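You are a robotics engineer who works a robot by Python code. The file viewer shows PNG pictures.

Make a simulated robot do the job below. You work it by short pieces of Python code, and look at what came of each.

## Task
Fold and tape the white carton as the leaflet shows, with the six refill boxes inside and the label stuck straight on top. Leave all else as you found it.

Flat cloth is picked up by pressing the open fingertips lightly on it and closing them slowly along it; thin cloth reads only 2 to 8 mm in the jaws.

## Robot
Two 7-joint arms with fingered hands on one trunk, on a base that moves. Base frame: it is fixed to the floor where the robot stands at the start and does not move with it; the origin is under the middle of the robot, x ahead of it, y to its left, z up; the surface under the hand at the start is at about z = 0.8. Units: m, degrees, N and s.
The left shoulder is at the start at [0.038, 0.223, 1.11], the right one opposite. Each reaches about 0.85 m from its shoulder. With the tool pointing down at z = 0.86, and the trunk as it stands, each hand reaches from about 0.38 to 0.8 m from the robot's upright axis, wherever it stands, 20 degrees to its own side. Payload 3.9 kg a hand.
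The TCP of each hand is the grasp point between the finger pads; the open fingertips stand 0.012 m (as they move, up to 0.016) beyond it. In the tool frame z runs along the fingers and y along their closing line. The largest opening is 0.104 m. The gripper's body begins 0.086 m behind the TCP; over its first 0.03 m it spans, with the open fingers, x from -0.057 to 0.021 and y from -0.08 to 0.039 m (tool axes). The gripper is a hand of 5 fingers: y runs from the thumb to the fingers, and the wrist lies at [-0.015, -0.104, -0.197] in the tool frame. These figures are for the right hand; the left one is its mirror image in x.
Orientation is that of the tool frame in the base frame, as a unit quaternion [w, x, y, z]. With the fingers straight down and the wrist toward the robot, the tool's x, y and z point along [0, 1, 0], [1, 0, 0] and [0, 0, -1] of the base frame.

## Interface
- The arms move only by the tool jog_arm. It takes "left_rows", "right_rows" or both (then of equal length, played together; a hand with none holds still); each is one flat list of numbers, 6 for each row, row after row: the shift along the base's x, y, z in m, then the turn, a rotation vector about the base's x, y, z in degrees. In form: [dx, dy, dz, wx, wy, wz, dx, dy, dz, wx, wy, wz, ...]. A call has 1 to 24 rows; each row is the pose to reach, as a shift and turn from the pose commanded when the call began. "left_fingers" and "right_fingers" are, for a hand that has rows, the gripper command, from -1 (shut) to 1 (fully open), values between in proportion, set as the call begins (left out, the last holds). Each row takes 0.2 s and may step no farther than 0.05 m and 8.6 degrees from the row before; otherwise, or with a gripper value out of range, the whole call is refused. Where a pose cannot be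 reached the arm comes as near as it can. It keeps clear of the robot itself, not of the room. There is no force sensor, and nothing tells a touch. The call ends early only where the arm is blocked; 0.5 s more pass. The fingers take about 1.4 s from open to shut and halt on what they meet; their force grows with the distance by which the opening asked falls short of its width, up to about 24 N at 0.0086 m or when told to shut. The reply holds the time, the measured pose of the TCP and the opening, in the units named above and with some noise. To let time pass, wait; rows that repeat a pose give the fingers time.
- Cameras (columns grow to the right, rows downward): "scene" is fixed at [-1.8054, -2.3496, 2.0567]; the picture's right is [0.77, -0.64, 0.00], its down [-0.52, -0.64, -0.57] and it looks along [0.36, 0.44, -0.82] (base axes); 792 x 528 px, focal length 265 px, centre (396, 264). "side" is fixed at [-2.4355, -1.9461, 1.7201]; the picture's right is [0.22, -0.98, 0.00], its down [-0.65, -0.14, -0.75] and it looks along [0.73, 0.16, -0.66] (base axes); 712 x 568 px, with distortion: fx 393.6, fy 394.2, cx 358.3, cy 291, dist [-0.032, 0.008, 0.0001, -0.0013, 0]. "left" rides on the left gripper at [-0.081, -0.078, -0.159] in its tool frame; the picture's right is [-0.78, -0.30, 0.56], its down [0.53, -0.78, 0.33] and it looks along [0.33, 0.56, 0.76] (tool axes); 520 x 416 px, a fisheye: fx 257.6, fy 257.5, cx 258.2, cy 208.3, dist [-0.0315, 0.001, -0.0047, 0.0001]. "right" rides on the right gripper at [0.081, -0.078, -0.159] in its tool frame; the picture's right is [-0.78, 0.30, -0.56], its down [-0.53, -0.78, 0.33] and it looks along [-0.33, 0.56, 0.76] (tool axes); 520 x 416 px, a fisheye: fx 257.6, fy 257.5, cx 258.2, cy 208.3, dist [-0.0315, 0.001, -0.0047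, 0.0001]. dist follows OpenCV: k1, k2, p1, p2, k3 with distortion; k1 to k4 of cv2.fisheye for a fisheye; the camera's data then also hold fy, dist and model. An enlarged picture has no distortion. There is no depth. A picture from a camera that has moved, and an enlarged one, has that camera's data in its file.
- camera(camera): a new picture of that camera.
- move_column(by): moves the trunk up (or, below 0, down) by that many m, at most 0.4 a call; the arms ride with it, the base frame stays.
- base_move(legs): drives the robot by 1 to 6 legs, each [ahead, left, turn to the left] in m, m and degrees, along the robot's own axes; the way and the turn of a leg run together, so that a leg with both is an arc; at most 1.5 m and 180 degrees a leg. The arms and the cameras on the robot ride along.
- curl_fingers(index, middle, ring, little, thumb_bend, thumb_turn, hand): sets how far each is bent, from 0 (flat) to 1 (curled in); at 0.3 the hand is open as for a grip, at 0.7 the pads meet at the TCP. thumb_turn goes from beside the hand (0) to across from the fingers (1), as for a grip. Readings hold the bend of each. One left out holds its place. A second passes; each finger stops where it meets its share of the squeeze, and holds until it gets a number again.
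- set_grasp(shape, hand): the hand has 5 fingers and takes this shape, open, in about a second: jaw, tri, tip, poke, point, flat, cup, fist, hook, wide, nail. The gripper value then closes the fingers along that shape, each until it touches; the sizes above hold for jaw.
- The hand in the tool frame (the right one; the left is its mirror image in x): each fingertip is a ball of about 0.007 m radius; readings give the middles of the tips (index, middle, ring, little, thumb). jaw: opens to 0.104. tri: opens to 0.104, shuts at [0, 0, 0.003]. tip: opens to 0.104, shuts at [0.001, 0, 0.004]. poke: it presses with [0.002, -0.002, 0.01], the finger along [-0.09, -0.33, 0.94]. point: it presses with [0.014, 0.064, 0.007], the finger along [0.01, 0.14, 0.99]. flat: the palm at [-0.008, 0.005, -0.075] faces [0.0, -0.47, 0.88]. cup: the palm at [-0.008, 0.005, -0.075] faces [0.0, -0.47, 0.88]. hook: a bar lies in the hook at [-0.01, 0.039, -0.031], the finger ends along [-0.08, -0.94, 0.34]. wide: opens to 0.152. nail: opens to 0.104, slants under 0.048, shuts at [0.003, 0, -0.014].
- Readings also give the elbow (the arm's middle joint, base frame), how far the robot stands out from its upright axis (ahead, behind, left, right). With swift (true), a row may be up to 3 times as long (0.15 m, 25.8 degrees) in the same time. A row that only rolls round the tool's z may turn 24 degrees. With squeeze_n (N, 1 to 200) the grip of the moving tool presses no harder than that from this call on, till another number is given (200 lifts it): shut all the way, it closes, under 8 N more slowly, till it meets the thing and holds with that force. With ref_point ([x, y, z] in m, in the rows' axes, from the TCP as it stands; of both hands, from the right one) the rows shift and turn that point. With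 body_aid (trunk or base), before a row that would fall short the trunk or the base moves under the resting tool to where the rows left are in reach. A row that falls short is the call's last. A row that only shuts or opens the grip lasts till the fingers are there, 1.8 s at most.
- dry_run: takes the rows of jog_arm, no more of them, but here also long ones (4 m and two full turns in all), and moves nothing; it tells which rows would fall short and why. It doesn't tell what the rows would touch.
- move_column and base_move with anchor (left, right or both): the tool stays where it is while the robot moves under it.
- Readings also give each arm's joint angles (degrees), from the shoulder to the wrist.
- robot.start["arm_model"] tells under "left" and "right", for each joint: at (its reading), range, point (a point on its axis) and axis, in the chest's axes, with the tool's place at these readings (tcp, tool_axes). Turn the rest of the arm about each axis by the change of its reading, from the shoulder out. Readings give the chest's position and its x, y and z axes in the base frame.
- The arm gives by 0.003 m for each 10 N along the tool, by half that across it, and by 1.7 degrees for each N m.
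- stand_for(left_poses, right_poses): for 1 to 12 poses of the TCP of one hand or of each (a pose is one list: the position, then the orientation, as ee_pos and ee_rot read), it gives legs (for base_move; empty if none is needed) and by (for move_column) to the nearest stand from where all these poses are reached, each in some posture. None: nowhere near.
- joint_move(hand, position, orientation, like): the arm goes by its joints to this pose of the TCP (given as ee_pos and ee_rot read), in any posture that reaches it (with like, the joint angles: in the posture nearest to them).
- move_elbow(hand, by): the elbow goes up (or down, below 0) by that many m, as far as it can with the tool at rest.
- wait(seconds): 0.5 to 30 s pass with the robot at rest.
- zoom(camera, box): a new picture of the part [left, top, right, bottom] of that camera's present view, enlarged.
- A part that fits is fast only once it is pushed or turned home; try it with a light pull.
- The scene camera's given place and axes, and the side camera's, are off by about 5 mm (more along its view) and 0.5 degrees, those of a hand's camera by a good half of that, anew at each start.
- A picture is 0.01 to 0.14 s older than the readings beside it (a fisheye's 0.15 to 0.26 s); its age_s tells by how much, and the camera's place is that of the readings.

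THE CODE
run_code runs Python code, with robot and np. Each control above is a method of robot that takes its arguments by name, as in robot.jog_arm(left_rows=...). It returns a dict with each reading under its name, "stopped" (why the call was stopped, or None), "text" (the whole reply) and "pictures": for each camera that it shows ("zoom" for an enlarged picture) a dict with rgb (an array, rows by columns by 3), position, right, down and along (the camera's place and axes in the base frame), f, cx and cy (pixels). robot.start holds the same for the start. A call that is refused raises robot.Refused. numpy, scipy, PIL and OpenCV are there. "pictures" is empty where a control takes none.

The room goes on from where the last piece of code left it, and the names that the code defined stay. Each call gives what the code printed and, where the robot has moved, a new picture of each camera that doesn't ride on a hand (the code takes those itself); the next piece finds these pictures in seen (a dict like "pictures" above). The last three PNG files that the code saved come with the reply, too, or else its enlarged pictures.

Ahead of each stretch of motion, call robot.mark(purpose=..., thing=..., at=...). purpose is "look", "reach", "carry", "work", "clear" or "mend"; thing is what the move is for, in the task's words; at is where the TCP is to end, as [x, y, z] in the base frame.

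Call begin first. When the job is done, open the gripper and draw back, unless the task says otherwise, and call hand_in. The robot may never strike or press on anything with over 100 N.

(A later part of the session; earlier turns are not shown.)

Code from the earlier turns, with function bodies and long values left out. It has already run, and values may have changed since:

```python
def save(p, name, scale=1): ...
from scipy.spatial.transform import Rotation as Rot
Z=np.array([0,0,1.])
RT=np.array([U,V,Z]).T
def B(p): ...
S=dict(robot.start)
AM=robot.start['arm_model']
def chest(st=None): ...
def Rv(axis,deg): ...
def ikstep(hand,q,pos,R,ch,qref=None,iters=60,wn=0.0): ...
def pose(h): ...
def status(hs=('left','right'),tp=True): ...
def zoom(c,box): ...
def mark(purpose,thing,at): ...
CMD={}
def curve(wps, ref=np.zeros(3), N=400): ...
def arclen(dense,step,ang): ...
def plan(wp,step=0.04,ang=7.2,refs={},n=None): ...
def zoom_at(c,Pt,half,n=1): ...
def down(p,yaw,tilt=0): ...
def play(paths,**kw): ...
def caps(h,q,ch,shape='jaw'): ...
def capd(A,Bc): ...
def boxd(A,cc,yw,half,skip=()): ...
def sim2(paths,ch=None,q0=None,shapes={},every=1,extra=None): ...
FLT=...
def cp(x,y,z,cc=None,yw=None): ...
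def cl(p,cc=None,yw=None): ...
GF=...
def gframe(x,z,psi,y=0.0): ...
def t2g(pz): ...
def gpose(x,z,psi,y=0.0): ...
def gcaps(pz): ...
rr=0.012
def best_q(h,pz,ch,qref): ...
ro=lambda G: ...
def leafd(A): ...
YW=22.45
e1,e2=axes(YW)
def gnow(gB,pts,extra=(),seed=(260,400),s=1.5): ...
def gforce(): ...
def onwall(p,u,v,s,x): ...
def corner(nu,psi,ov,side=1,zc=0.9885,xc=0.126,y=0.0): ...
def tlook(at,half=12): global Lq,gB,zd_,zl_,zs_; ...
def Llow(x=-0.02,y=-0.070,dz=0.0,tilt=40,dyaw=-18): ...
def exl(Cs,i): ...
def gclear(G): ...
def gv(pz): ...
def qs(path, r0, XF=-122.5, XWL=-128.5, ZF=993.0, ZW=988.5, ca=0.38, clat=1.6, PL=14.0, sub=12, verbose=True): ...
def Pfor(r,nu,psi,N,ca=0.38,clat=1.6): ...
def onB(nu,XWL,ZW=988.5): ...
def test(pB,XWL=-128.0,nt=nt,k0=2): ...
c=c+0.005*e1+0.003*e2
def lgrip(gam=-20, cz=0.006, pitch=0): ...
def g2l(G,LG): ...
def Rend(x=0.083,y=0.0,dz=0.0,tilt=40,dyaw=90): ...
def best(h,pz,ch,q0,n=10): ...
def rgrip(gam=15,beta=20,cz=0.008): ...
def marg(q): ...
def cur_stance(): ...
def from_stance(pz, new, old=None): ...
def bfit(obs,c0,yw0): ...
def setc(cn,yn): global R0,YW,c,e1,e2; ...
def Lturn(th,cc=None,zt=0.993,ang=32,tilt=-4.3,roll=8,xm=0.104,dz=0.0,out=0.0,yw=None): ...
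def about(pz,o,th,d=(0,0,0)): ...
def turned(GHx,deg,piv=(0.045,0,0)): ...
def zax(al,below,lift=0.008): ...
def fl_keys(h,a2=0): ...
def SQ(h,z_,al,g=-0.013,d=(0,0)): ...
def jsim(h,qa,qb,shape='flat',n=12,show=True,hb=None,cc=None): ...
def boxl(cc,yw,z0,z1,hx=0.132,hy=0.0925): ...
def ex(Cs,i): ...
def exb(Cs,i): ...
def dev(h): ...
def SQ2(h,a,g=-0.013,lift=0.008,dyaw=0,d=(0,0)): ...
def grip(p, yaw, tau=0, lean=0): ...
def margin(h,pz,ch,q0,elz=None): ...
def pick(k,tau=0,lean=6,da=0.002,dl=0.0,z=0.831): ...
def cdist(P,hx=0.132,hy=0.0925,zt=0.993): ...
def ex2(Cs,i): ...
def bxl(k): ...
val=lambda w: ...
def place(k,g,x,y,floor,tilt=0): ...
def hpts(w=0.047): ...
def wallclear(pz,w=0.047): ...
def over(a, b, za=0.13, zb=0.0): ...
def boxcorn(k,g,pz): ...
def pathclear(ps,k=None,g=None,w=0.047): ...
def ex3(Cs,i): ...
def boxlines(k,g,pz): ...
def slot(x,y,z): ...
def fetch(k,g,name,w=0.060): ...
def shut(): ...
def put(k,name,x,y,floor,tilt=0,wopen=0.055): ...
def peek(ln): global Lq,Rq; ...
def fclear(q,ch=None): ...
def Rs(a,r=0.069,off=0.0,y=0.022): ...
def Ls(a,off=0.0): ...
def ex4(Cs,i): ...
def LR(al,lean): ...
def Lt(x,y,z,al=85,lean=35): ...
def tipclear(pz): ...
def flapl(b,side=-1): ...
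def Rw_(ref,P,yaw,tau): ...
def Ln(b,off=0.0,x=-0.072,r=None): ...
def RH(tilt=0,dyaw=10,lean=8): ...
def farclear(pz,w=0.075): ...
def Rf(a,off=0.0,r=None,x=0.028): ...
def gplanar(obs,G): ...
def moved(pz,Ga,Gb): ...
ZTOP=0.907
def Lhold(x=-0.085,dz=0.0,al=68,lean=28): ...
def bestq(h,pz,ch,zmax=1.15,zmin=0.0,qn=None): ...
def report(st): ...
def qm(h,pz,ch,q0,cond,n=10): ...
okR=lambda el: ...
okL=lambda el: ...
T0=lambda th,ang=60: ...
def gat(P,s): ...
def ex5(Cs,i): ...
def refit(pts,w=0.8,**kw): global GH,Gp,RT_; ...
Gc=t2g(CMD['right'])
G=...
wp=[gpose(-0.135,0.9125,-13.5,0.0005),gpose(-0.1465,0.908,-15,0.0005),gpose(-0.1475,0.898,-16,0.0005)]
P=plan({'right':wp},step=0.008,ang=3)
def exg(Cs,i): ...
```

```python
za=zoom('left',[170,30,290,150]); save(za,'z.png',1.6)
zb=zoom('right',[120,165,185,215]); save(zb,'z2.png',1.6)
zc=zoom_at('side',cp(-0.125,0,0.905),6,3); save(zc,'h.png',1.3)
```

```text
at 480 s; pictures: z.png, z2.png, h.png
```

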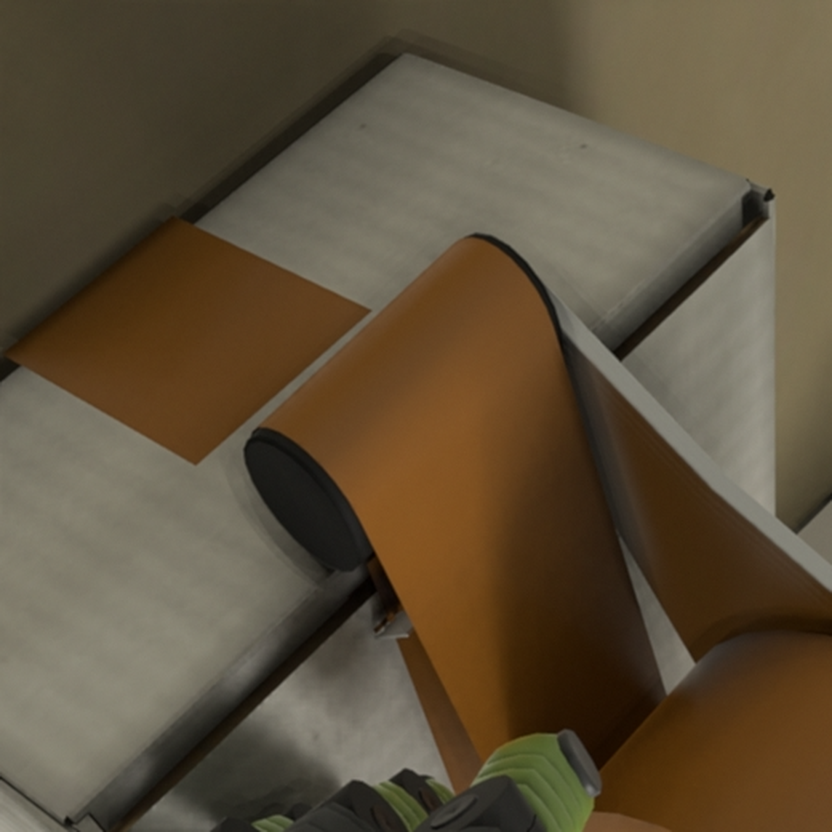

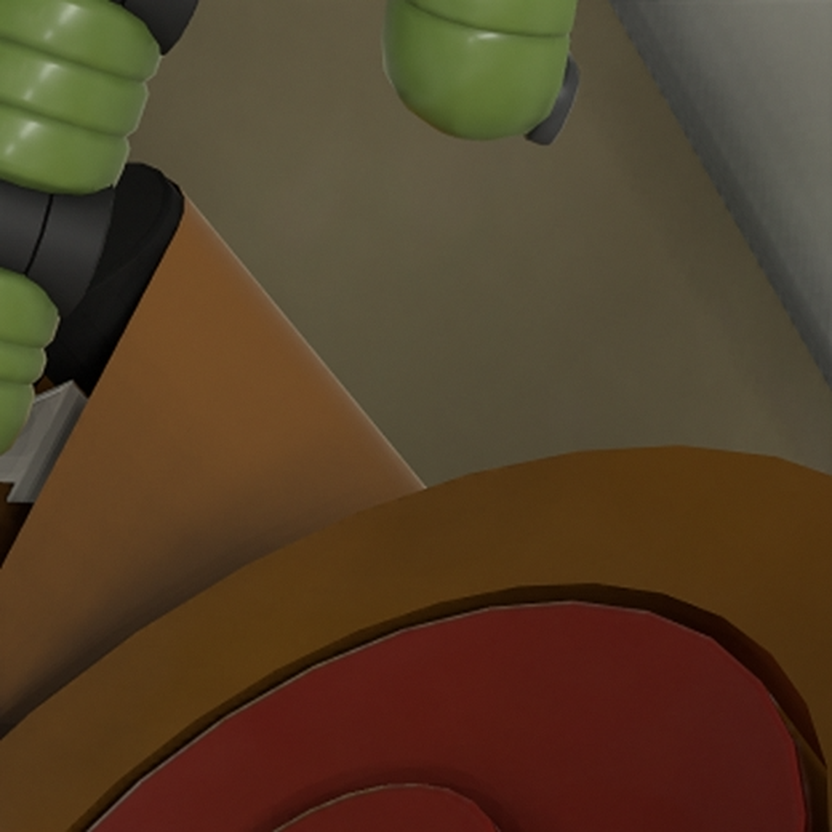

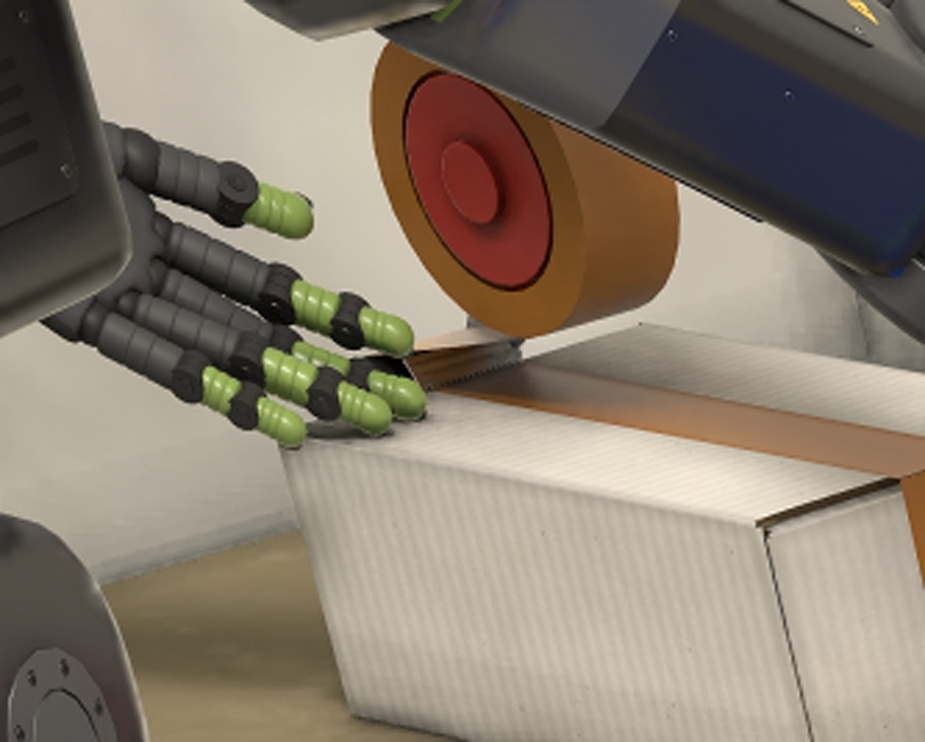

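```python
za=zoom('left',[205,92,255,142]); save(za,'z.png',1.6)
zb=zoom('right',[112,180,146,214]); save(zb,'z2.png',1.6)
gforce(); status(('right',))
```

```text
dev carton mm [-0.  -0.8  2.3] rot [0.01 0.34 0.03] roller cmd [-0.1475  0.0005  0.898 ] meas [-0.1486 -0.0003  0.9008]
right tcp [0.5266 0.1976 1.0766] q [ 53  24 -44 116  35 -76 -19] elbow [ 0.429 -0.186  1.04 ] bend [0.7, 0.71, 0.73, 0.77, 0.7, 1.0] w 0.0185
   tips [[0.5228, 0.206, 1.0709], [0.5371, 0.2029, 1.0849], [0.5448, 0.1984, 1.0973], [0.5463, 0.1874, 1.1158], [0.5332, 0.1757, 1.0688]]
t 479.9 robot [0.046 0.018] 24.5 chest [0.022 0.006 1.218] pitch 0.8 [-0.332, 0.06]
at 480 s; pictures: z.png, z2.png
```

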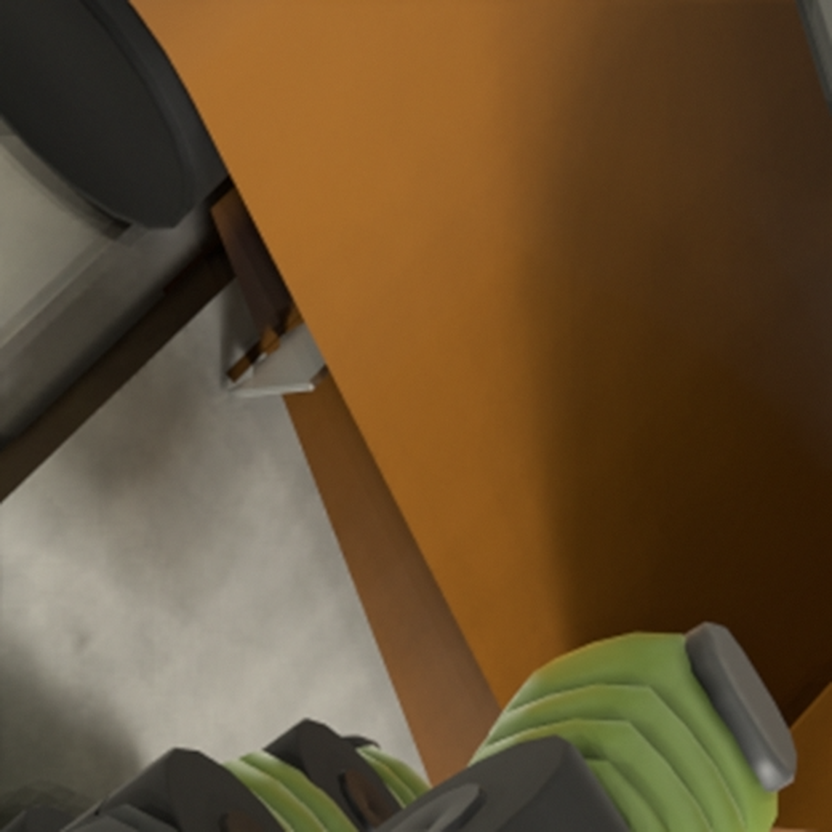

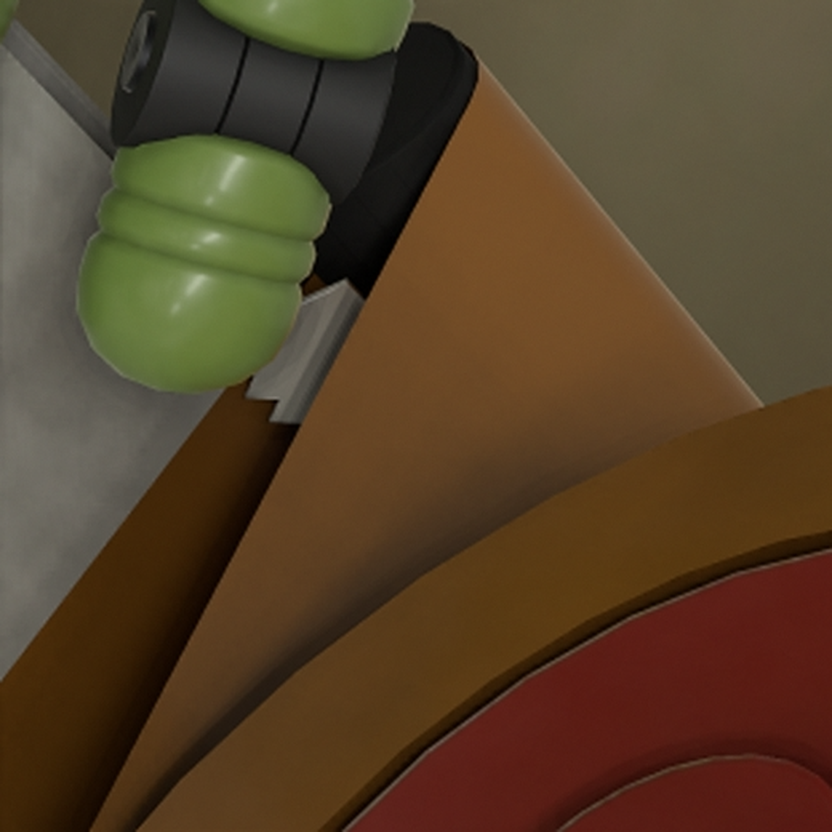

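```python
wp=[gpose(-0.149,0.915,-16,0.0005),gpose(-0.135,0.94,-17,0.002)]
P=plan({'right':wp},step=0.02,ang=4)
sim2(P,shapes={'left':'flat'},extra=exg)
mark('clear','tape gun off the carton',wp[-1][0])
r=play(P); gforce()
tlook(cp(-0.12,0,0.91),12)
za=zoom('left',[170,50,290,170]); save(za,'z2.png',1.6)
```

```text
0 r [ 54  23 -44 116  35 -77 -19] e0.000 el[ 0.43 -0.18  1.05]  | 0.129 palm-fing 0.013 fing-roll
1 r [ 56  23 -43 116  37 -79 -19] e0.000 el[ 0.43 -0.18  1.06]  | 0.142 palm-fing 0.020 fing-neck
2 r [ 57  24 -42 117  39 -80 -19] e0.000 el[ 0.44 -0.18  1.06]  | 0.155 palm-fing 0.021 fing-neck
3 r [ 57  25 -41 118  40 -80 -19] e0.000 el[ 0.44 -0.19  1.06]  | 0.161 palm-fing 0.021 fing-neck
dev carton mm [-0.5  1.4 -1.6] rot [ 0.24 -0.47 -0.06] roller cmd [-0.135  0.002  0.94 ] meas [-0.1341  0.0042  0.9378]
at 482 s; pictures: scene, side, h.png, z.png, z2.png
```

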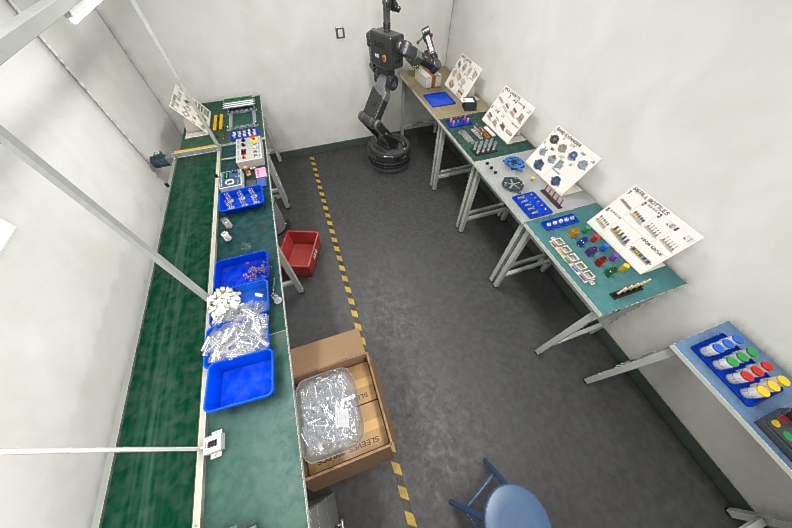

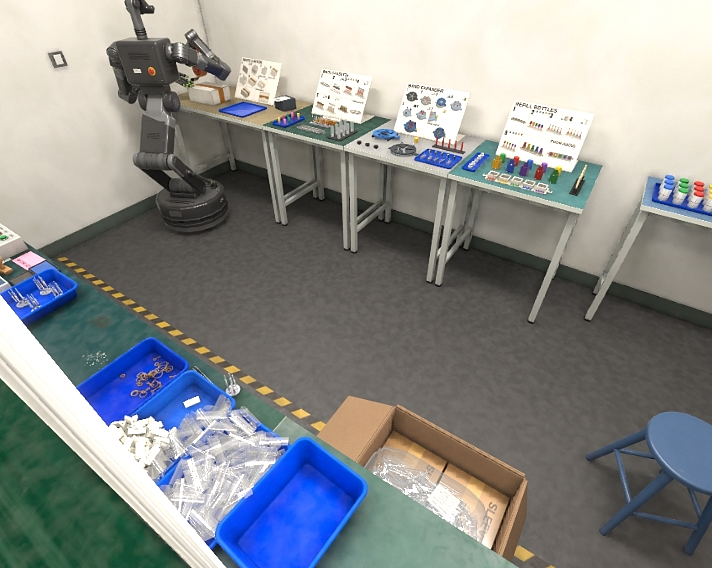

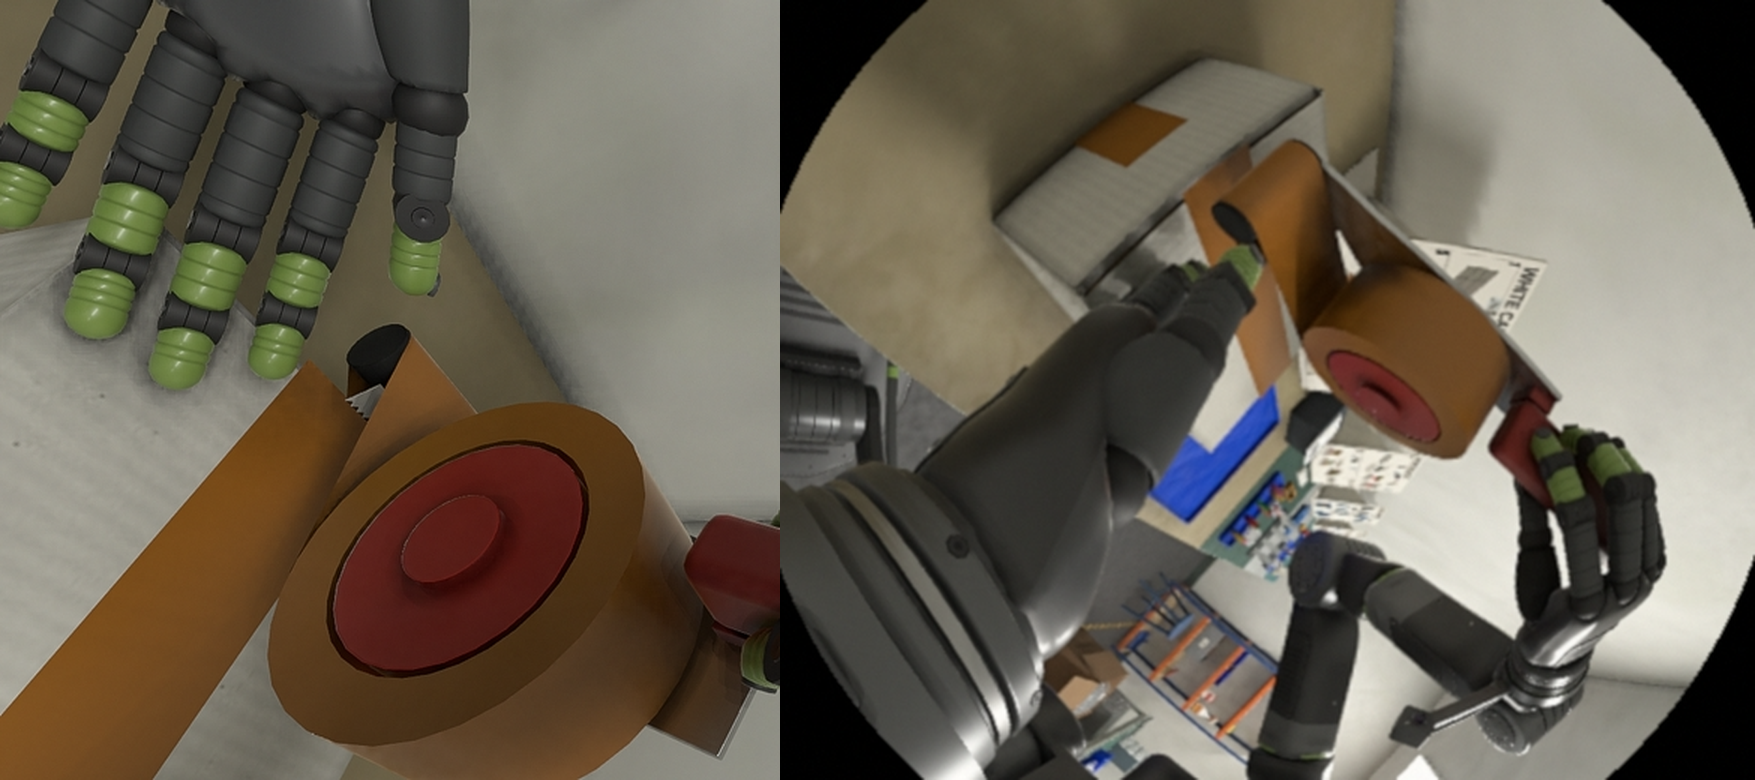

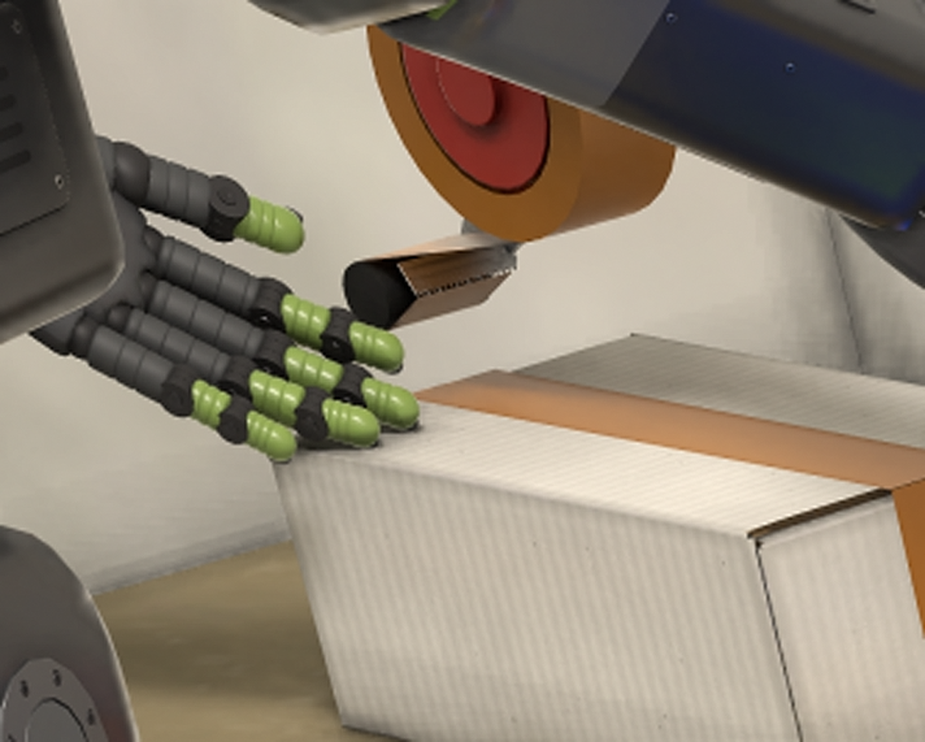

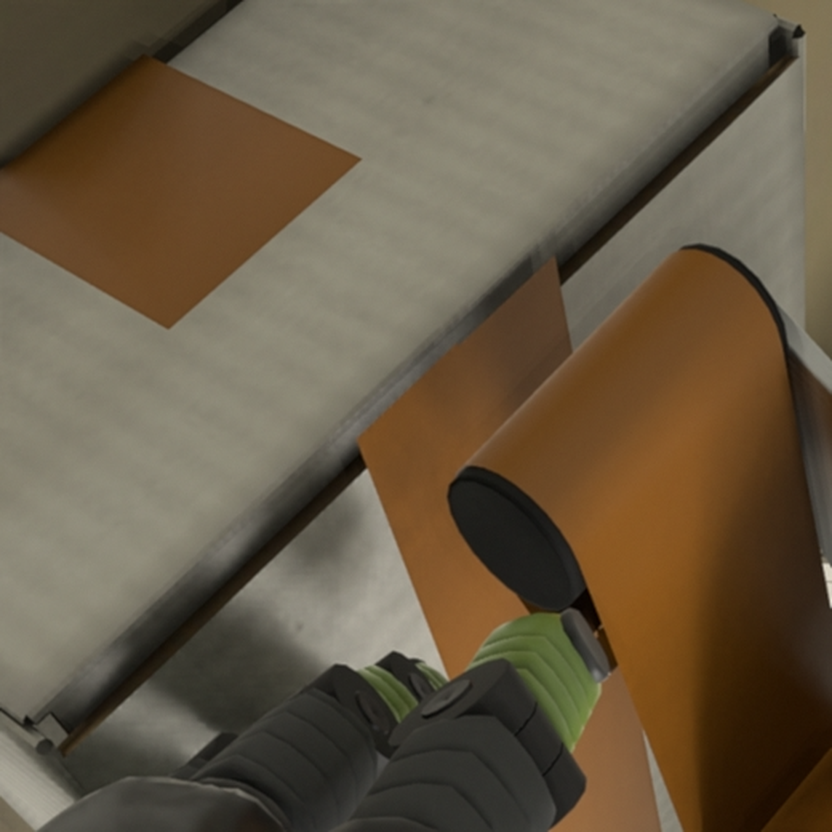

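```python
zl=zoom_at('side',np.array([0.757,-0.188,0.93]),26,4); save(zl,'z.png',2.0)
zl2=zoom_at('side',np.array([0.72,-0.25,0.87]),13,4); save(zl2,'z2.png',1.6)
import os; print([f for f in os.listdir('.') if f.endswith('.png')])
```

```text
['a.png', 'c.png', 'h.png', 'z3.png', 'z.png', 'z2.png', 'b.png']
at 482 s; pictures: z.png, z2.png
```

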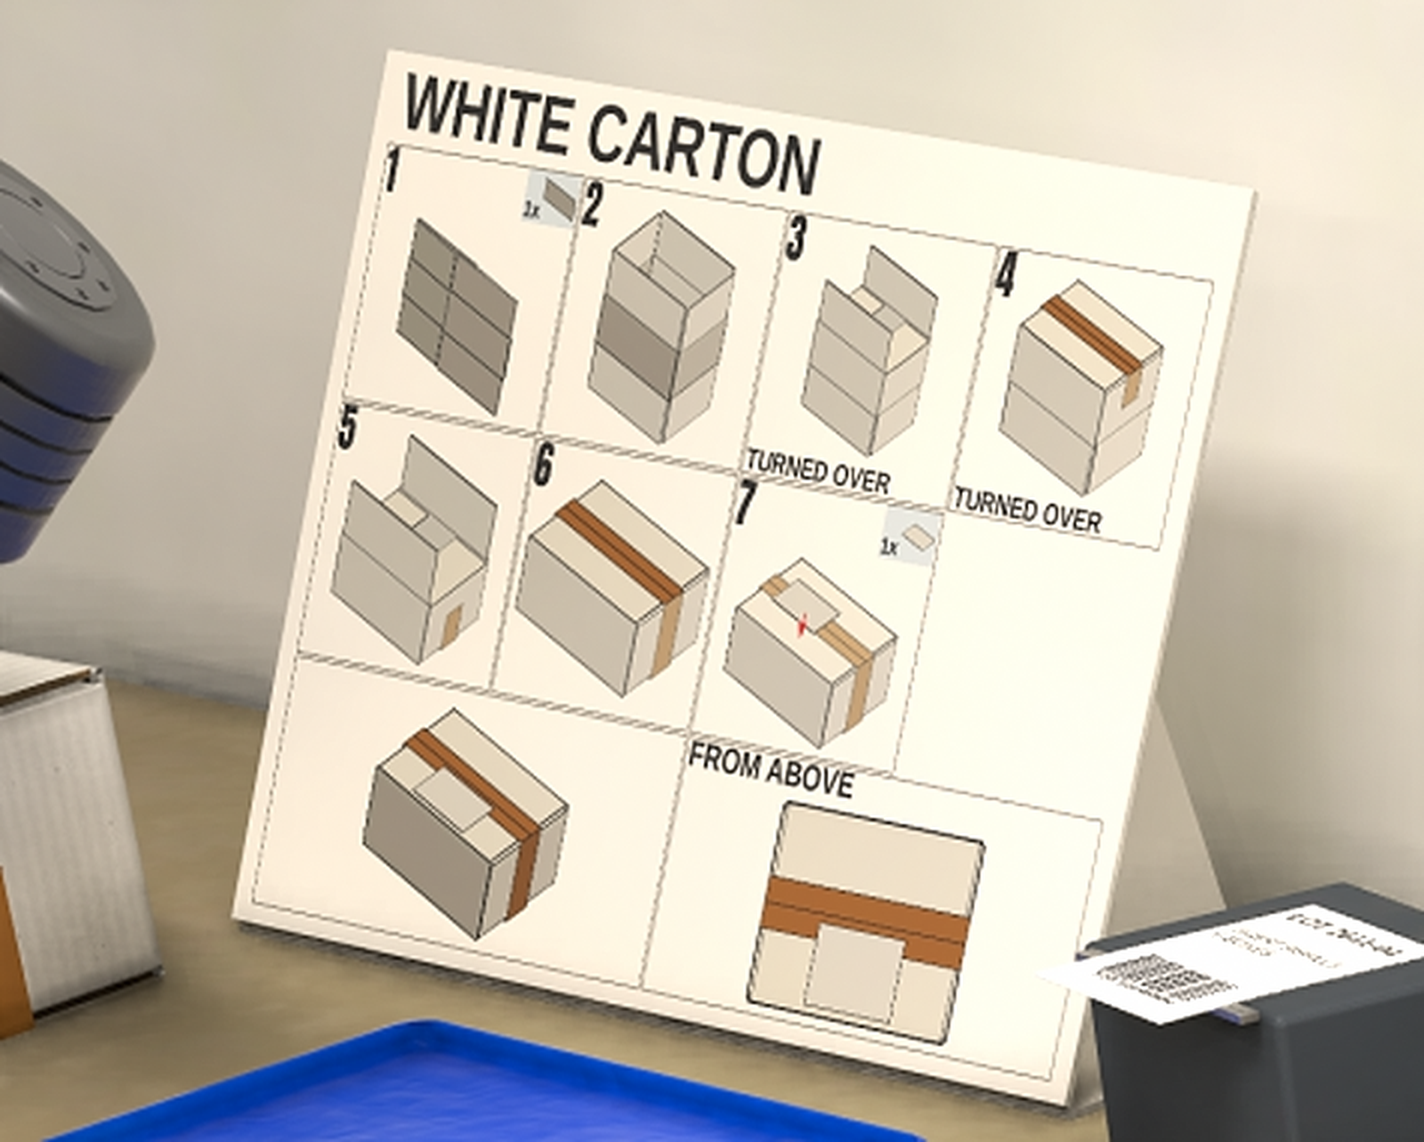

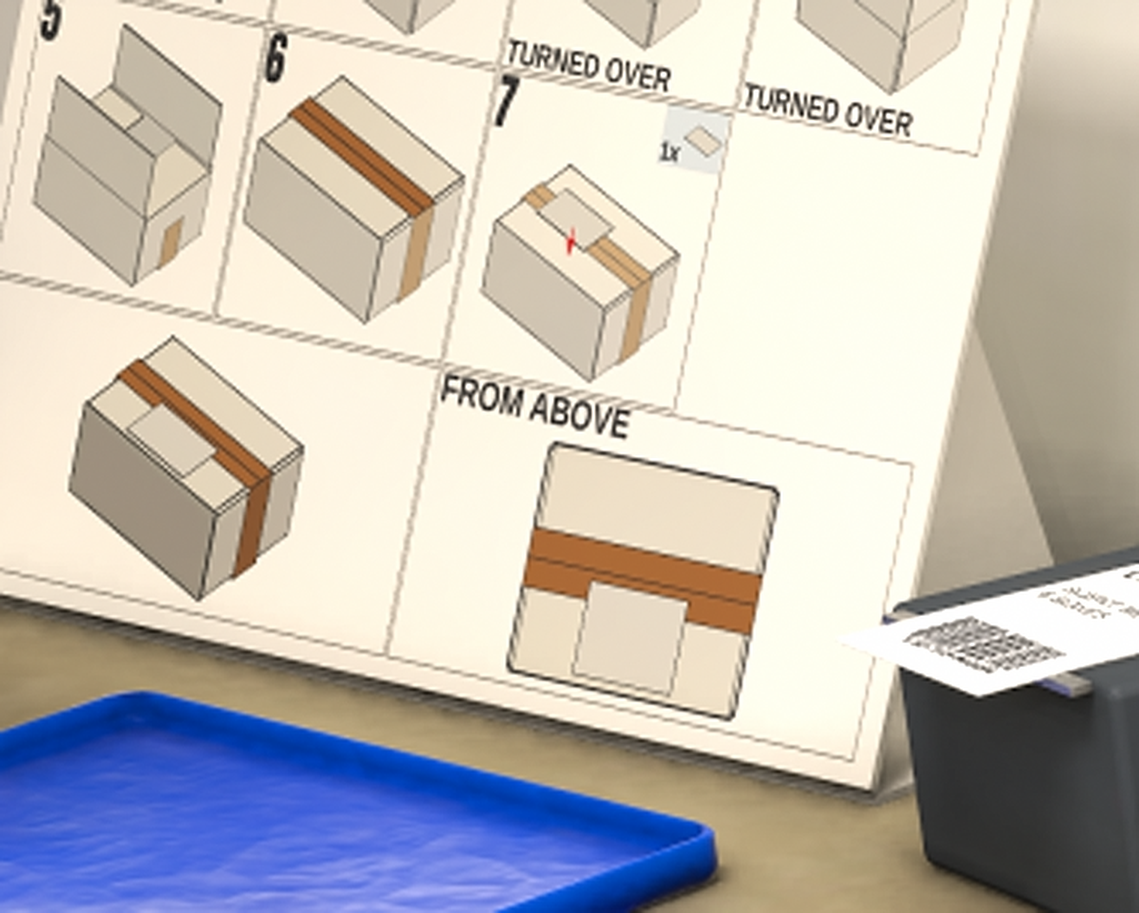

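```python
print(AM['left']['range'])
Rpk=[gpose(-0.02,0.955,-20,-0.005),gpose(0.13,0.955,-32,-0.02),gpose(0.24,0.92,-45,-0.035)]
P=plan({'right':Rpk})
def exr(Cs,i):
    g=gcaps(P['right'][i]); return 'gun-L %.3f %s-%s'%capd(Cs['left'],g)+' leaf %.3f'%leafd({**g,**Cs['right']})+' box %.3f %s'%boxd({**g,**Cs['right']},c,YW,np.array([0.132,0.0925,0.053]))
qR=sim2(P,shapes={'left':'flat'},extra=exr)
print(pose('left')[1].round(2)); print(T0(0)[1].round(2), T0(0)[0])
print(np.degrees(Rot.from_matrix(T0(0)[1]@CMD['left'][1].T).as_rotvec()))
```

```text
[[-66.0, 170.0], [-23.0, 147.0], [-147.0, 147.0], [2.0, 144.0], [-164.0, 164.0], [-115.0, 115.0], [-172.0, 172.0]]
0 r [ 56  27 -39 120  42 -80 -19] e0.000 el[ 0.44 -0.2   1.06]  | 0.169 palm-fing gun-L 0.022 fing-neck leaf 0.222 box 0.018 neck
1 r [ 54  32 -35 124  46 -80 -20] e0.000 el[ 0.43 -0.24  1.06]  | 0.186 palm-fing gun-L 0.023 fing-roller leaf 0.209 box 0.023 neck
2 r [ 50  39 -30 128  51 -78 -21] e0.000 el[ 0.42 -0.27  1.06]  | 0.207 fing-fing gun-L 0.038 fing-roller leaf 0.199 box 0.027 neck
3 r [ 45  45 -24 131  57 -74 -23] e0.000 el[ 0.4  -0.32  1.06]  | 0.225 fing-fing gun-L 0.062 fing-roller leaf 0.193 box 0.030 neck
4 r [ 38  53 -16 133  63 -68 -25] e0.000 el[ 0.38 -0.36  1.07]  | 0.246 fing-fing gun-L 0.089 fing-roller leaf 0.190 box 0.031 neck
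5 r [ 25  61  -5 134  70 -60 -30] e0.000 el[ 0.34 -0.41  1.08]  | 0.268 fing-fing gun-L 0.116 fing-roller leaf 0.189 box 0.030 neck
6 r [  5  65  13 134  79 -53 -38] e0.000 el[ 0.3  -0.44  1.09]  | 0.293 fing-fing gun-L 0.143 fing-roller leaf 0.188 box 0.029 neck
7 r [ -7  59  29 133  88 -55 -49] e0.000 el[ 0.26 -0.44  1.06]  | 0.319 fing-fing gun-L 0.170 fing-roller leaf 0.186 box 0.028 neck
8 r [-14  52  39 130  96 -60 -59] e0.000 el[ 0.23 -0.44  1.03]  | 0.326 upper-upper gun-L 0.198 fing-roller leaf 0.184 box 0.028 neck
9 r [-17  46  46 127 102 -64 -68] e0.000 el[ 0.2  -0.43  1.01]  | 0.326 upper-upper gun-L 0.224 fing-roller leaf 0.181 box 0.038 roller
10 r [-19  41  51 122 108 -68 -76] e0.000 el[ 0.18 -0.42  0.99]  | 0.326 upper-upper gun-L 0.250 fing-roller leaf 0.176 box 0.050 roller
11 r [-20  38  54 116 113 -73 -83] e0.000 el[ 0.16 -0.41  0.98]  | 0.326 upper-upper gun-L 0.274 fing-roller leaf 0.170 box 0.068 roller
12 r [-20  35  57 110 117 -77 -89] e0.000 el[ 0.16 -0.4   0.97]  | 0.326 upper-upper gun-L 0.296 fing-roller leaf 0.163 box 0.087 roller
13 r [-20  35  57 107 118 -79 -91] e0.000 el[ 0.15 -0.4   0.97]  | 0.326 upper-upper gun-L 0.305 fing-roller leaf 0.161 box 0.096 roller
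[[-0.8   0.51  0.32]
 [-0.45 -0.15 -0.88]
 [-0.4  -0.85  0.35]]
[[ 0.54 -0.82  0.16]
 [-0.84 -0.55  0.  ]
 [ 0.09 -0.14 -0.99]] [0.4896 0.08   0.8994]
[  6.1603 118.8931  79.5967]
at 482 s; pictures: none, as the robot has not moved
```

```python
H3=np.array([0.132,0.0925,0.053])
L0=CMD['left']; Tg=T0(0)
hov=Lturn(0,c,ZTOP,ang=60,tilt=-8,roll=5,xm=0.092,dz=0.045,out=0.012,yw=YW)
def Lpath(a=(0.46,0.20,1.035),b=(0.49,0.15,1.01),y2=-35,t2=45,y3=-95,t3=10):
    W=[(L0[0]+np.array([-0.012,0.006,0.022]),L0[1]), down(a,y2,t2), down(b,y3,t3), hov]
    return plan({'left':W})['left']
PL=Lpath(); print(len(PL))
PR=P['right']+[P['right'][-1]]*(len(PL)-len(P['right']))
def exl(Cs,i):
    g=gcaps(PR[i]); p,R=PL[i]
    tp_=np.array([p+R@t for t in FLT]) if 'FLT' in globals() else None
    return 'gun %.3f %s-%s'%capd(Cs['left'],g)+' box %.3f %s '%boxd(Cs['left'],c,YW,H3)+ex4(Cs,i)+' tips %.3f'%cdist(tp_,zt=ZTOP)
print(FLT)
qq=sim2({'left':PL,'right':PR},shapes={'left':'flat'},extra=exl,every=2)
```

```text
41
{'right': array([[ 0.0112,  0.0945, -0.0205],
       [-0.0104,  0.1045, -0.0184],
       [-0.033 ,  0.096 , -0.021 ],
       [-0.0548,  0.0745, -0.035 ]]), 'left': array([[-0.0112,  0.0945, -0.0205],
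       [ 0.0103,  0.1052, -0.0192],
       [ 0.033 ,  0.096 , -0.021 ],
       [ 0.0548,  0.0745, -0.035 ]])}
Traceback (most recent call last):
  File "code306", line 14, in <module>
    qq=sim2({'left':PL,'right':PR},shapes={'left':'flat'},extra=exl,every=2)
  File "code87", line 31, in sim2
    print(i,s,'| %.3f %s-%s'%d, extra(Cs,i) if extra else '')
                                ~~~~~^^^^^^
  File "code306", line 11, in exl
    tp_=np.array([p+R@t for t in FLT]) if 'FLT' in globals() else None
                    ~^~
numpy._core._exceptions._UFuncNoLoopError: ufunc 'matmul' did not contain a loop with signature matching types (dtype('float64'), dtype('<U5')) -> None
at 482 s; pictures: none, as the robot has not moved
```

```python
def exl(Cs,i):
    g=gcaps(PR[i]); p,R=PL[i]
    tp_=np.array([p+R@t for t in FLT['left']])
    return 'gun %.3f %s-%s'%capd(Cs['left'],g)+' box %.3f %s '%boxd(Cs['left'],c,YW,H3)+ex4(Cs,i)+' tips %.3f'%cdist(tp_,zt=ZTOP)
qq=sim2({'left':PL,'right':PR},shapes={'left':'flat'},extra=exl,every=2)
```

```text
0 l [ 17  23 -14 106  90 -69 100] e0.000 el[0.01 0.38 0.93] r [ 56  27 -39 120  42 -80 -19] e0.000 el[ 0.44 -0.2   1.06]  | 0.167 palm-fing gun 0.028 fing-neck box 0.004 fing Lmaxv 0.452 tips 0.018
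2 l [ 19  24 -15 108  86 -69  94] e0.000 el[0.01 0.39 0.94] r [ 50  39 -30 128  51 -78 -21] e0.000 el[ 0.42 -0.27  1.06]  | 0.195 fing-fing gun 0.046 fing-roller box 0.017 fing Lmaxv 0.460 tips 0.027
4 l [ 21  25 -16 110  81 -67  85] e0.000 el[0.02 0.4  0.94] r [ 38  53 -16 133  63 -68 -25] e0.000 el[ 0.38 -0.36  1.07]  | 0.237 fing-fing gun 0.109 fing-roller box 0.031 fing Lmaxv 0.467 tips 0.034
6 l [ 22  26 -18 112  76 -65  77] e0.000 el[0.02 0.4  0.95] r [  5  65  13 134  79 -53 -38] e0.000 el[ 0.3  -0.44  1.09]  | 0.290 fing-fing gun 0.176 fing-roller box 0.049 fing Lmaxv 0.473 tips 0.047
8 l [ 23  27 -20 114  71 -63  69] e0.000 el[0.02 0.41 0.95] r [-14  52  39 130  96 -60 -59] e0.000 el[ 0.23 -0.44  1.03]  | 0.326 upper-upper gun 0.240 fing-roller box 0.068 fing Lmaxv 0.478 tips 0.066
10 l [ 23  28 -21 117  65 -59  60] e0.000 el[0.02 0.41 0.96] r [-19  41  51 122 108 -68 -76] e0.000 el[ 0.18 -0.42  0.99]  | 0.326 upper-upper gun 0.300 fing-roller box 0.091 fing Lmaxv 0.482 tips 0.088
12 l [ 24  29 -24 119  60 -56  51] e0.000 el[0.02 0.42 0.96] r [-20  35  57 110 117 -77 -89] e0.000 el[ 0.16 -0.4   0.97]  | 0.326 upper-upper gun 0.353 fing-roller box 0.112 fing Lmaxv 0.486 tips 0.111
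14 l [ 24  30 -26 120  56 -51  42] e0.000 el[0.02 0.42 0.96] r [-20  35  57 107 118 -79 -91] e0.000 el[ 0.15 -0.4   0.97]  | 0.326 upper-upper gun 0.363 fing-roller box 0.129 palm Lmaxv 0.489 tips 0.133
16 l [ 24  31 -28 121  52 -46  32] e0.000 el[0.02 0.42 0.96] r [-20  35  57 107 118 -79 -91] e0.000 el[ 0.15 -0.4   0.97]  | 0.326 upper-upper gun 0.359 fing-roller box 0.138 palm Lmaxv 0.494 tips 0.154
18 l [ 25  32 -32 122  50 -41  21] e0.000 el[0.02 0.43 0.97] r [-20  35  57 107 118 -79 -91] e0.000 el[ 0.15 -0.4   0.97]  | 0.326 upper-upper gun 0.351 fing-roller box 0.144 palm Lmaxv 0.502 tips 0.175
20 l [ 28  35 -36 121  51 -34   9] e0.000 el[0.02 0.44 0.98] r [-20  35  57 107 118 -79 -91] e0.000 el[ 0.15 -0.4   0.97]  | 0.326 upper-upper gun 0.339 fing-roller box 0.144 wrist Lmaxv 0.514 tips 0.193
22 l [ 37  39 -46 116  64 -27  -9] e0.000 el[0.04 0.47 1.01] r [-20  35  57 107 118 -79 -91] e0.000 el[ 0.15 -0.4   0.97]  | 0.326 upper-upper gun 0.318 fing-roller box 0.142 wrist Lmaxv 0.542 tips 0.206
24 l [ 51  38 -55 107  90 -34 -31] e0.000 el[0.08 0.48 1.05] r [-20  35  57 107 118 -79 -91] e0.000 el[ 0.15 -0.4   0.97]  | 0.326 upper-upper gun 0.291 fing-roller box 0.147 wrist Lmaxv 0.555 tips 0.199
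26 l [ 58  32 -57  96 102 -50 -43] e0.000 el[0.13 0.47 1.07] r [-20  35  57 107 118 -79 -91] e0.000 el[ 0.15 -0.4   0.97]  | 0.326 upper-upper gun 0.262 fing-roller box 0.155 wrist Lmaxv 0.541 tips 0.184
28 l [ 65  25 -59  85 107 -64 -52] e0.000 el[0.17 0.45 1.09] r [-20  35  57 107 118 -79 -91] e0.000 el[ 0.15 -0.4   0.97]  | 0.312 fing-fing gun 0.235 fing-roller box 0.147 fing Lmaxv 0.520 tips 0.169
30 l [ 71  16 -63  73 109 -76 -60] e0.000 el[0.21 0.42 1.12] r [-20  35  57 107 118 -79 -91] e0.000 el[ 0.15 -0.4   0.97]  | 0.290 fing-fing gun 0.209 fing-roller box 0.132 fing Lmaxv 0.488 tips 0.153
32 l [ 75   8 -66  62 109 -86 -71] e0.000 el[0.24 0.38 1.14] r [-20  35  57 107 118 -79 -91] e0.000 el[ 0.15 -0.4   0.97]  | 0.270 fing-fing gun 0.183 fing-roller box 0.116 fing Lmaxv 0.451 tips 0.136
34 l [ 77   1 -69  55 108 -93 -83] e0.000 el[0.26 0.35 1.15] r [-20  35  57 107 118 -79 -91] e0.000 el[ 0.15 -0.4   0.97]  | 0.258 fing-fing gun 0.158 fing-roller box 0.096 fing Lmaxv 0.416 tips 0.115
36 l [ 78  -5 -72  50 105 -97 -94] e0.000 el[0.27 0.31 1.15] r [-20  35  57 107 118 -79 -91] e0.000 el[ 0.15 -0.4   0.97]  | 0.253 fing-fing gun 0.140 fing-roller box 0.073 fing Lmaxv 0.385 tips 0.091
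38 l [  78   -9  -76   49  102  -99 -105] e0.000 el[0.28 0.29 1.15] r [-20  35  57 107 118 -79 -91] e0.000 el[ 0.15 -0.4   0.97]  | 0.258 fing-fing gun 0.129 fing-roller box 0.049 fing Lmaxv 0.360 tips 0.068
40 l [  78  -11  -78   51  100  -99 -110] e0.000 el[0.28 0.28 1.15] r [-20  35  57 107 118 -79 -91] e0.000 el[ 0.15 -0.4   0.97]  | 0.256 palm-fing gun 0.128 fing-roller box 0.040 fing Lmaxv 0.351 tips 0.059
at 482 s; pictures: none, as the robot has not moved
```

```python
ch=chest(); gpk=gcaps(P['right'][-1]); Rcp=caps('right',qR['right'],ch)
def evalL(W,q0=None,N=16,verbose=False,shape='flat'):
    d=curve([CMD['left']]+W,N=120); L=arclen(d,0.04,7.2); n=L[-1]
    idx=np.searchsorted(L,np.linspace(0,L[-1],N+1)[1:]-1e-9).clip(0,len(d)-1)
    q=np.array(S['left_joint angles'] if q0 is None else q0,float); pen=0; mv=0; jm=0
    rng=np.array(AM['left']['range'])
    for k,i in enumerate(idx):
        qn,e=ikstep('left',q,B(d[i][0]),RT@d[i][1],ch,iters=12); jm=max(jm,np.abs(qn-q).max()); q=qn
        Cs=caps('left',q,ch,shape); v=max(max(a_[1],b_[1])+r_ for a_,b_,r_ in Cs.values()); mv=max(mv,v)
        pen+=e*300+max(0,v-0.478)*1000+max(0,8-np.minimum(q-rng[:,0],rng[:,1]-q).min())*0.5
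        hs={k_:Cs[k_] for k_ in ('fing','palm','cam','wrist')}
        if k>0: pen+=max(0,0.025-boxd(hs,c,YW,H3)[0])*500
        if k>4: pen+=max(0,0.06-capd(hs,gpk)[0])*500+max(0,0.07-leafd(hs))*500
    if verbose: print('n',round(n,1),'maxv',round(mv,3),'pen',round(pen,1),'jm',round(jm),q.round())
    return n+pen+max(0,jm-40)*0.3
def mkW(x):
    return [(L0[0]+np.array([-0.010,0.004,0.02]),L0[1]), (np.array(x[0:3]),down([0,0,0],x[3],x[4])[1]@Rv(Z,x[5])), (np.array(x[6:9]),down([0,0,0],x[9],x[10])[1]@Rv([0,1,0],x[11])), hov]
x0=np.array([0.52,0.13,1.03,-50,60,-10,0.56,0.06,1.0,-100,20,0.]); sg=np.array([.02,.02,.015,8,8,8,.02,.02,.015,8,8,8])
import time; t0=time.time(); best=evalL(mkW(x0),verbose=True); rs=np.random.RandomState(0); k=0
while time.time()-t0<50:
    x=x0+sg*rs.randn(12)*(rs.rand(12)<0.5)*rs.choice([0.4,1,1.6]); v=evalL(mkW(x)); k+=1
    if v<best: best,x0=v,x
print(k,best,x0.round(3)); evalL(mkW(x0),verbose=True)
```

```text
n 38.6 maxv 0.486 pen 35.0 jm 38 [  76.  -11.  -74.   51.   95. -101. -110.]
318 34.39939511271781 [  0.564   0.083   1.018 -59.855  11.895  18.707   0.509   0.083   0.99  -94.378   6.832   8.534]
n 34.2 maxv 0.449 pen 0.2 jm 17 [  70.  -13.  -62.   51.   83. -107. -110.]
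at 482 s; pictures: none, as the robot has not moved
```

```python
PL=plan({'left':mkW(x0)})['left']; PR=P['right']+[P['right'][-1]]*(len(PL)-len(P['right']))
qq=sim2({'left':PL,'right':PR},shapes={'left':'flat'},extra=exl,every=3)
# half turn from there
PT_=[T0(th) for th in range(0,211,10)]
def ext(Cs,i):
    return 'gun %.3f %s-%s'%capd(Cs['left'],gpk)+' leaf %.3f '%leafd(Cs['left'])+ex4(Cs,i)
q2=sim2({'left':PT_},q0=qq,extra=ext,every=2)
```

```text
0 l [ 17  23 -14 106  90 -69 100] e0.000 el[0.01 0.38 0.93] r [ 56  27 -39 120  42 -80 -19] e0.000 el[ 0.44 -0.2   1.06]  | 0.167 palm-fing gun 0.027 fing-neck box 0.003 fing Lmaxv 0.451 tips 0.016
3 l [ 25  19 -18  99  90 -72  80] e0.000 el[0.05 0.38 0.94] r [ 45  45 -24 131  57 -74 -23] e0.000 el[ 0.4  -0.32  1.06]  | 0.194 fing-fing gun 0.035 fing-roller box 0.018 fing Lmaxv 0.448 tips 0.025
6 l [ 33  16 -22  90  90 -75  59] e0.000 el[0.1  0.37 0.96] r [  5  65  13 134  79 -53 -38] e0.000 el[ 0.3  -0.44  1.09]  | 0.238 fing-fing gun 0.106 fing-roller box 0.038 fing Lmaxv 0.444 tips 0.035
9 l [ 40  12 -26  82  89 -77  38] e0.000 el[0.14 0.37 0.98] r [-17  46  46 127 102 -64 -68] e0.000 el[ 0.2  -0.43  1.01]  | 0.296 fing-fing gun 0.175 fing-roller box 0.062 fing Lmaxv 0.439 tips 0.054
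12 l [ 47   8 -29  75  87 -79  20] e0.000 el[0.18 0.36 1.01] r [-20  35  57 110 117 -77 -89] e0.000 el[ 0.16 -0.4   0.97]  | 0.326 upper-upper gun 0.240 fing-roller box 0.087 fing Lmaxv 0.431 tips 0.080
15 l [ 53   5 -33  70  84 -80   1] e0.000 el[0.2  0.35 1.03] r [-20  35  57 107 118 -79 -91] e0.000 el[ 0.15 -0.4   0.97]  | 0.326 upper-upper gun 0.233 fing-roller box 0.110 fing Lmaxv 0.420 tips 0.108
18 l [ 58   1 -37  65  82 -80 -17] e0.000 el[0.23 0.34 1.06] r [-20  35  57 107 118 -79 -91] e0.000 el[ 0.15 -0.4   0.97]  | 0.292 fing-fing gun 0.213 fing-roller box 0.127 fing Lmaxv 0.406 tips 0.136
21 l [ 63  -3 -41  62  80 -79 -35] e0.000 el[0.25 0.32 1.08] r [-20  35  57 107 118 -79 -91] e0.000 el[ 0.15 -0.4   0.97]  | 0.255 fing-fing gun 0.190 fing-roller box 0.135 fing Lmaxv 0.390 tips 0.153
24 l [ 66  -6 -44  57  79 -80 -54] e0.000 el[0.26 0.3  1.1 ] r [-20  35  57 107 118 -79 -91] e0.000 el[ 0.15 -0.4   0.97]  | 0.223 fing-fing gun 0.163 fing-roller box 0.131 fing Lmaxv 0.375 tips 0.151
27 l [ 62  -2 -48  69  81 -88 -67] e0.000 el[0.24 0.32 1.07] r [-20  35  57 107 118 -79 -91] e0.000 el[ 0.15 -0.4   0.97]  | 0.209 fing-fing gun 0.117 fing-roller box 0.092 fing Lmaxv 0.390 tips 0.108
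30 l [ 65  -6 -54  62  84 -97 -85] e0.000 el[0.26 0.3  1.09] r [-20  35  57 107 118 -79 -91] e0.000 el[ 0.15 -0.4   0.97]  | 0.225 fing-fing gun 0.104 fing-roller box 0.059 fing Lmaxv 0.373 tips 0.075
33 l [  68  -11  -60   54   84 -104 -102] e0.000 el[0.27 0.28 1.11] r [-20  35  57 107 118 -79 -91] e0.000 el[ 0.15 -0.4   0.97]  | 0.253 fing-fing gun 0.118 fing-roller box 0.040 fing Lmaxv 0.347 tips 0.059
35 l [  70  -13  -62   51   83 -107 -110] e0.000 el[0.27 0.26 1.12] r [-20  35  57 107 118 -79 -91] e0.000 el[ 0.15 -0.4   0.97]  | 0.256 palm-fing gun 0.128 fing-roller box 0.040 fing Lmaxv 0.334 tips 0.059
0 l [  69  -16  -65   40   80 -103 -118] e0.000 el[0.27 0.25 1.11]  | 0.267 palm-fing gun 0.128 fing-roller leaf 0.199 Lmaxv 0.315
2 l [ 65 -13 -62  49  79 -95 -96] e0.000 el[0.26 0.26 1.09]  | 0.247 palm-fing gun 0.106 fing-roller leaf 0.201 Lmaxv 0.332
4 l [ 62  -9 -61  58  74 -87 -75] e0.000 el[0.25 0.28 1.07]  | 0.238 palm-fing gun 0.095 fing-roller leaf 0.189 Lmaxv 0.348
6 l [ 59  -6 -61  66  67 -81 -53] e0.000 el[0.24 0.29 1.06]  | 0.239 palm-fing gun 0.098 fing-roller leaf 0.172 Lmaxv 0.362
8 l [ 58  -5 -60  68  58 -76 -33] e0.000 el[0.24 0.3  1.05]  | 0.256 palm-fing gun 0.117 palm-roller leaf 0.148 Lmaxv 0.369
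10 l [ 57  -4 -60  71  48 -75 -12] e0.000 el[0.23 0.3  1.05]  | 0.281 palm-fing gun 0.144 palm-roller leaf 0.135 Lmaxv 0.374
12 l [ 56  -3 -60  74  37 -78   8] e0.000 el[0.23 0.31 1.04]  | 0.264 cam-fing gun 0.175 palm-roller leaf 0.140 Lmaxv 0.376
14 l [ 55  -3 -59  76  27 -84  28] e0.000 el[0.23 0.3  1.04]  | 0.252 cam-fing gun 0.176 cam-roller leaf 0.161 Lmaxv 0.374
16 l [ 53  -4 -58  77  18 -92  45] e0.000 el[0.22 0.3  1.03]  | 0.252 cam-fing gun 0.176 cam-roller leaf 0.190 Lmaxv 0.368
18 l [  52   -6  -57   78   11 -102   61] e0.000 el[0.22 0.29 1.02]  | 0.263 cam-fing gun 0.184 cam-roller leaf 0.223 Lmaxv 0.358
20 l [  50   -8  -54   77    6 -112   76] e0.000 el[0.22 0.27 1.02]  | 0.282 cam-fing gun 0.199 cam-roller leaf 0.231 Lmaxv 0.343
21 l [  50   -9  -54   76    5 -115   85] e0.011 el[0.22 0.27 1.02]  | 0.292 cam-fing gun 0.209 cam-roller leaf 0.228 Lmaxv 0.339
at 482 s; pictures: none, as the robot has not moved
```

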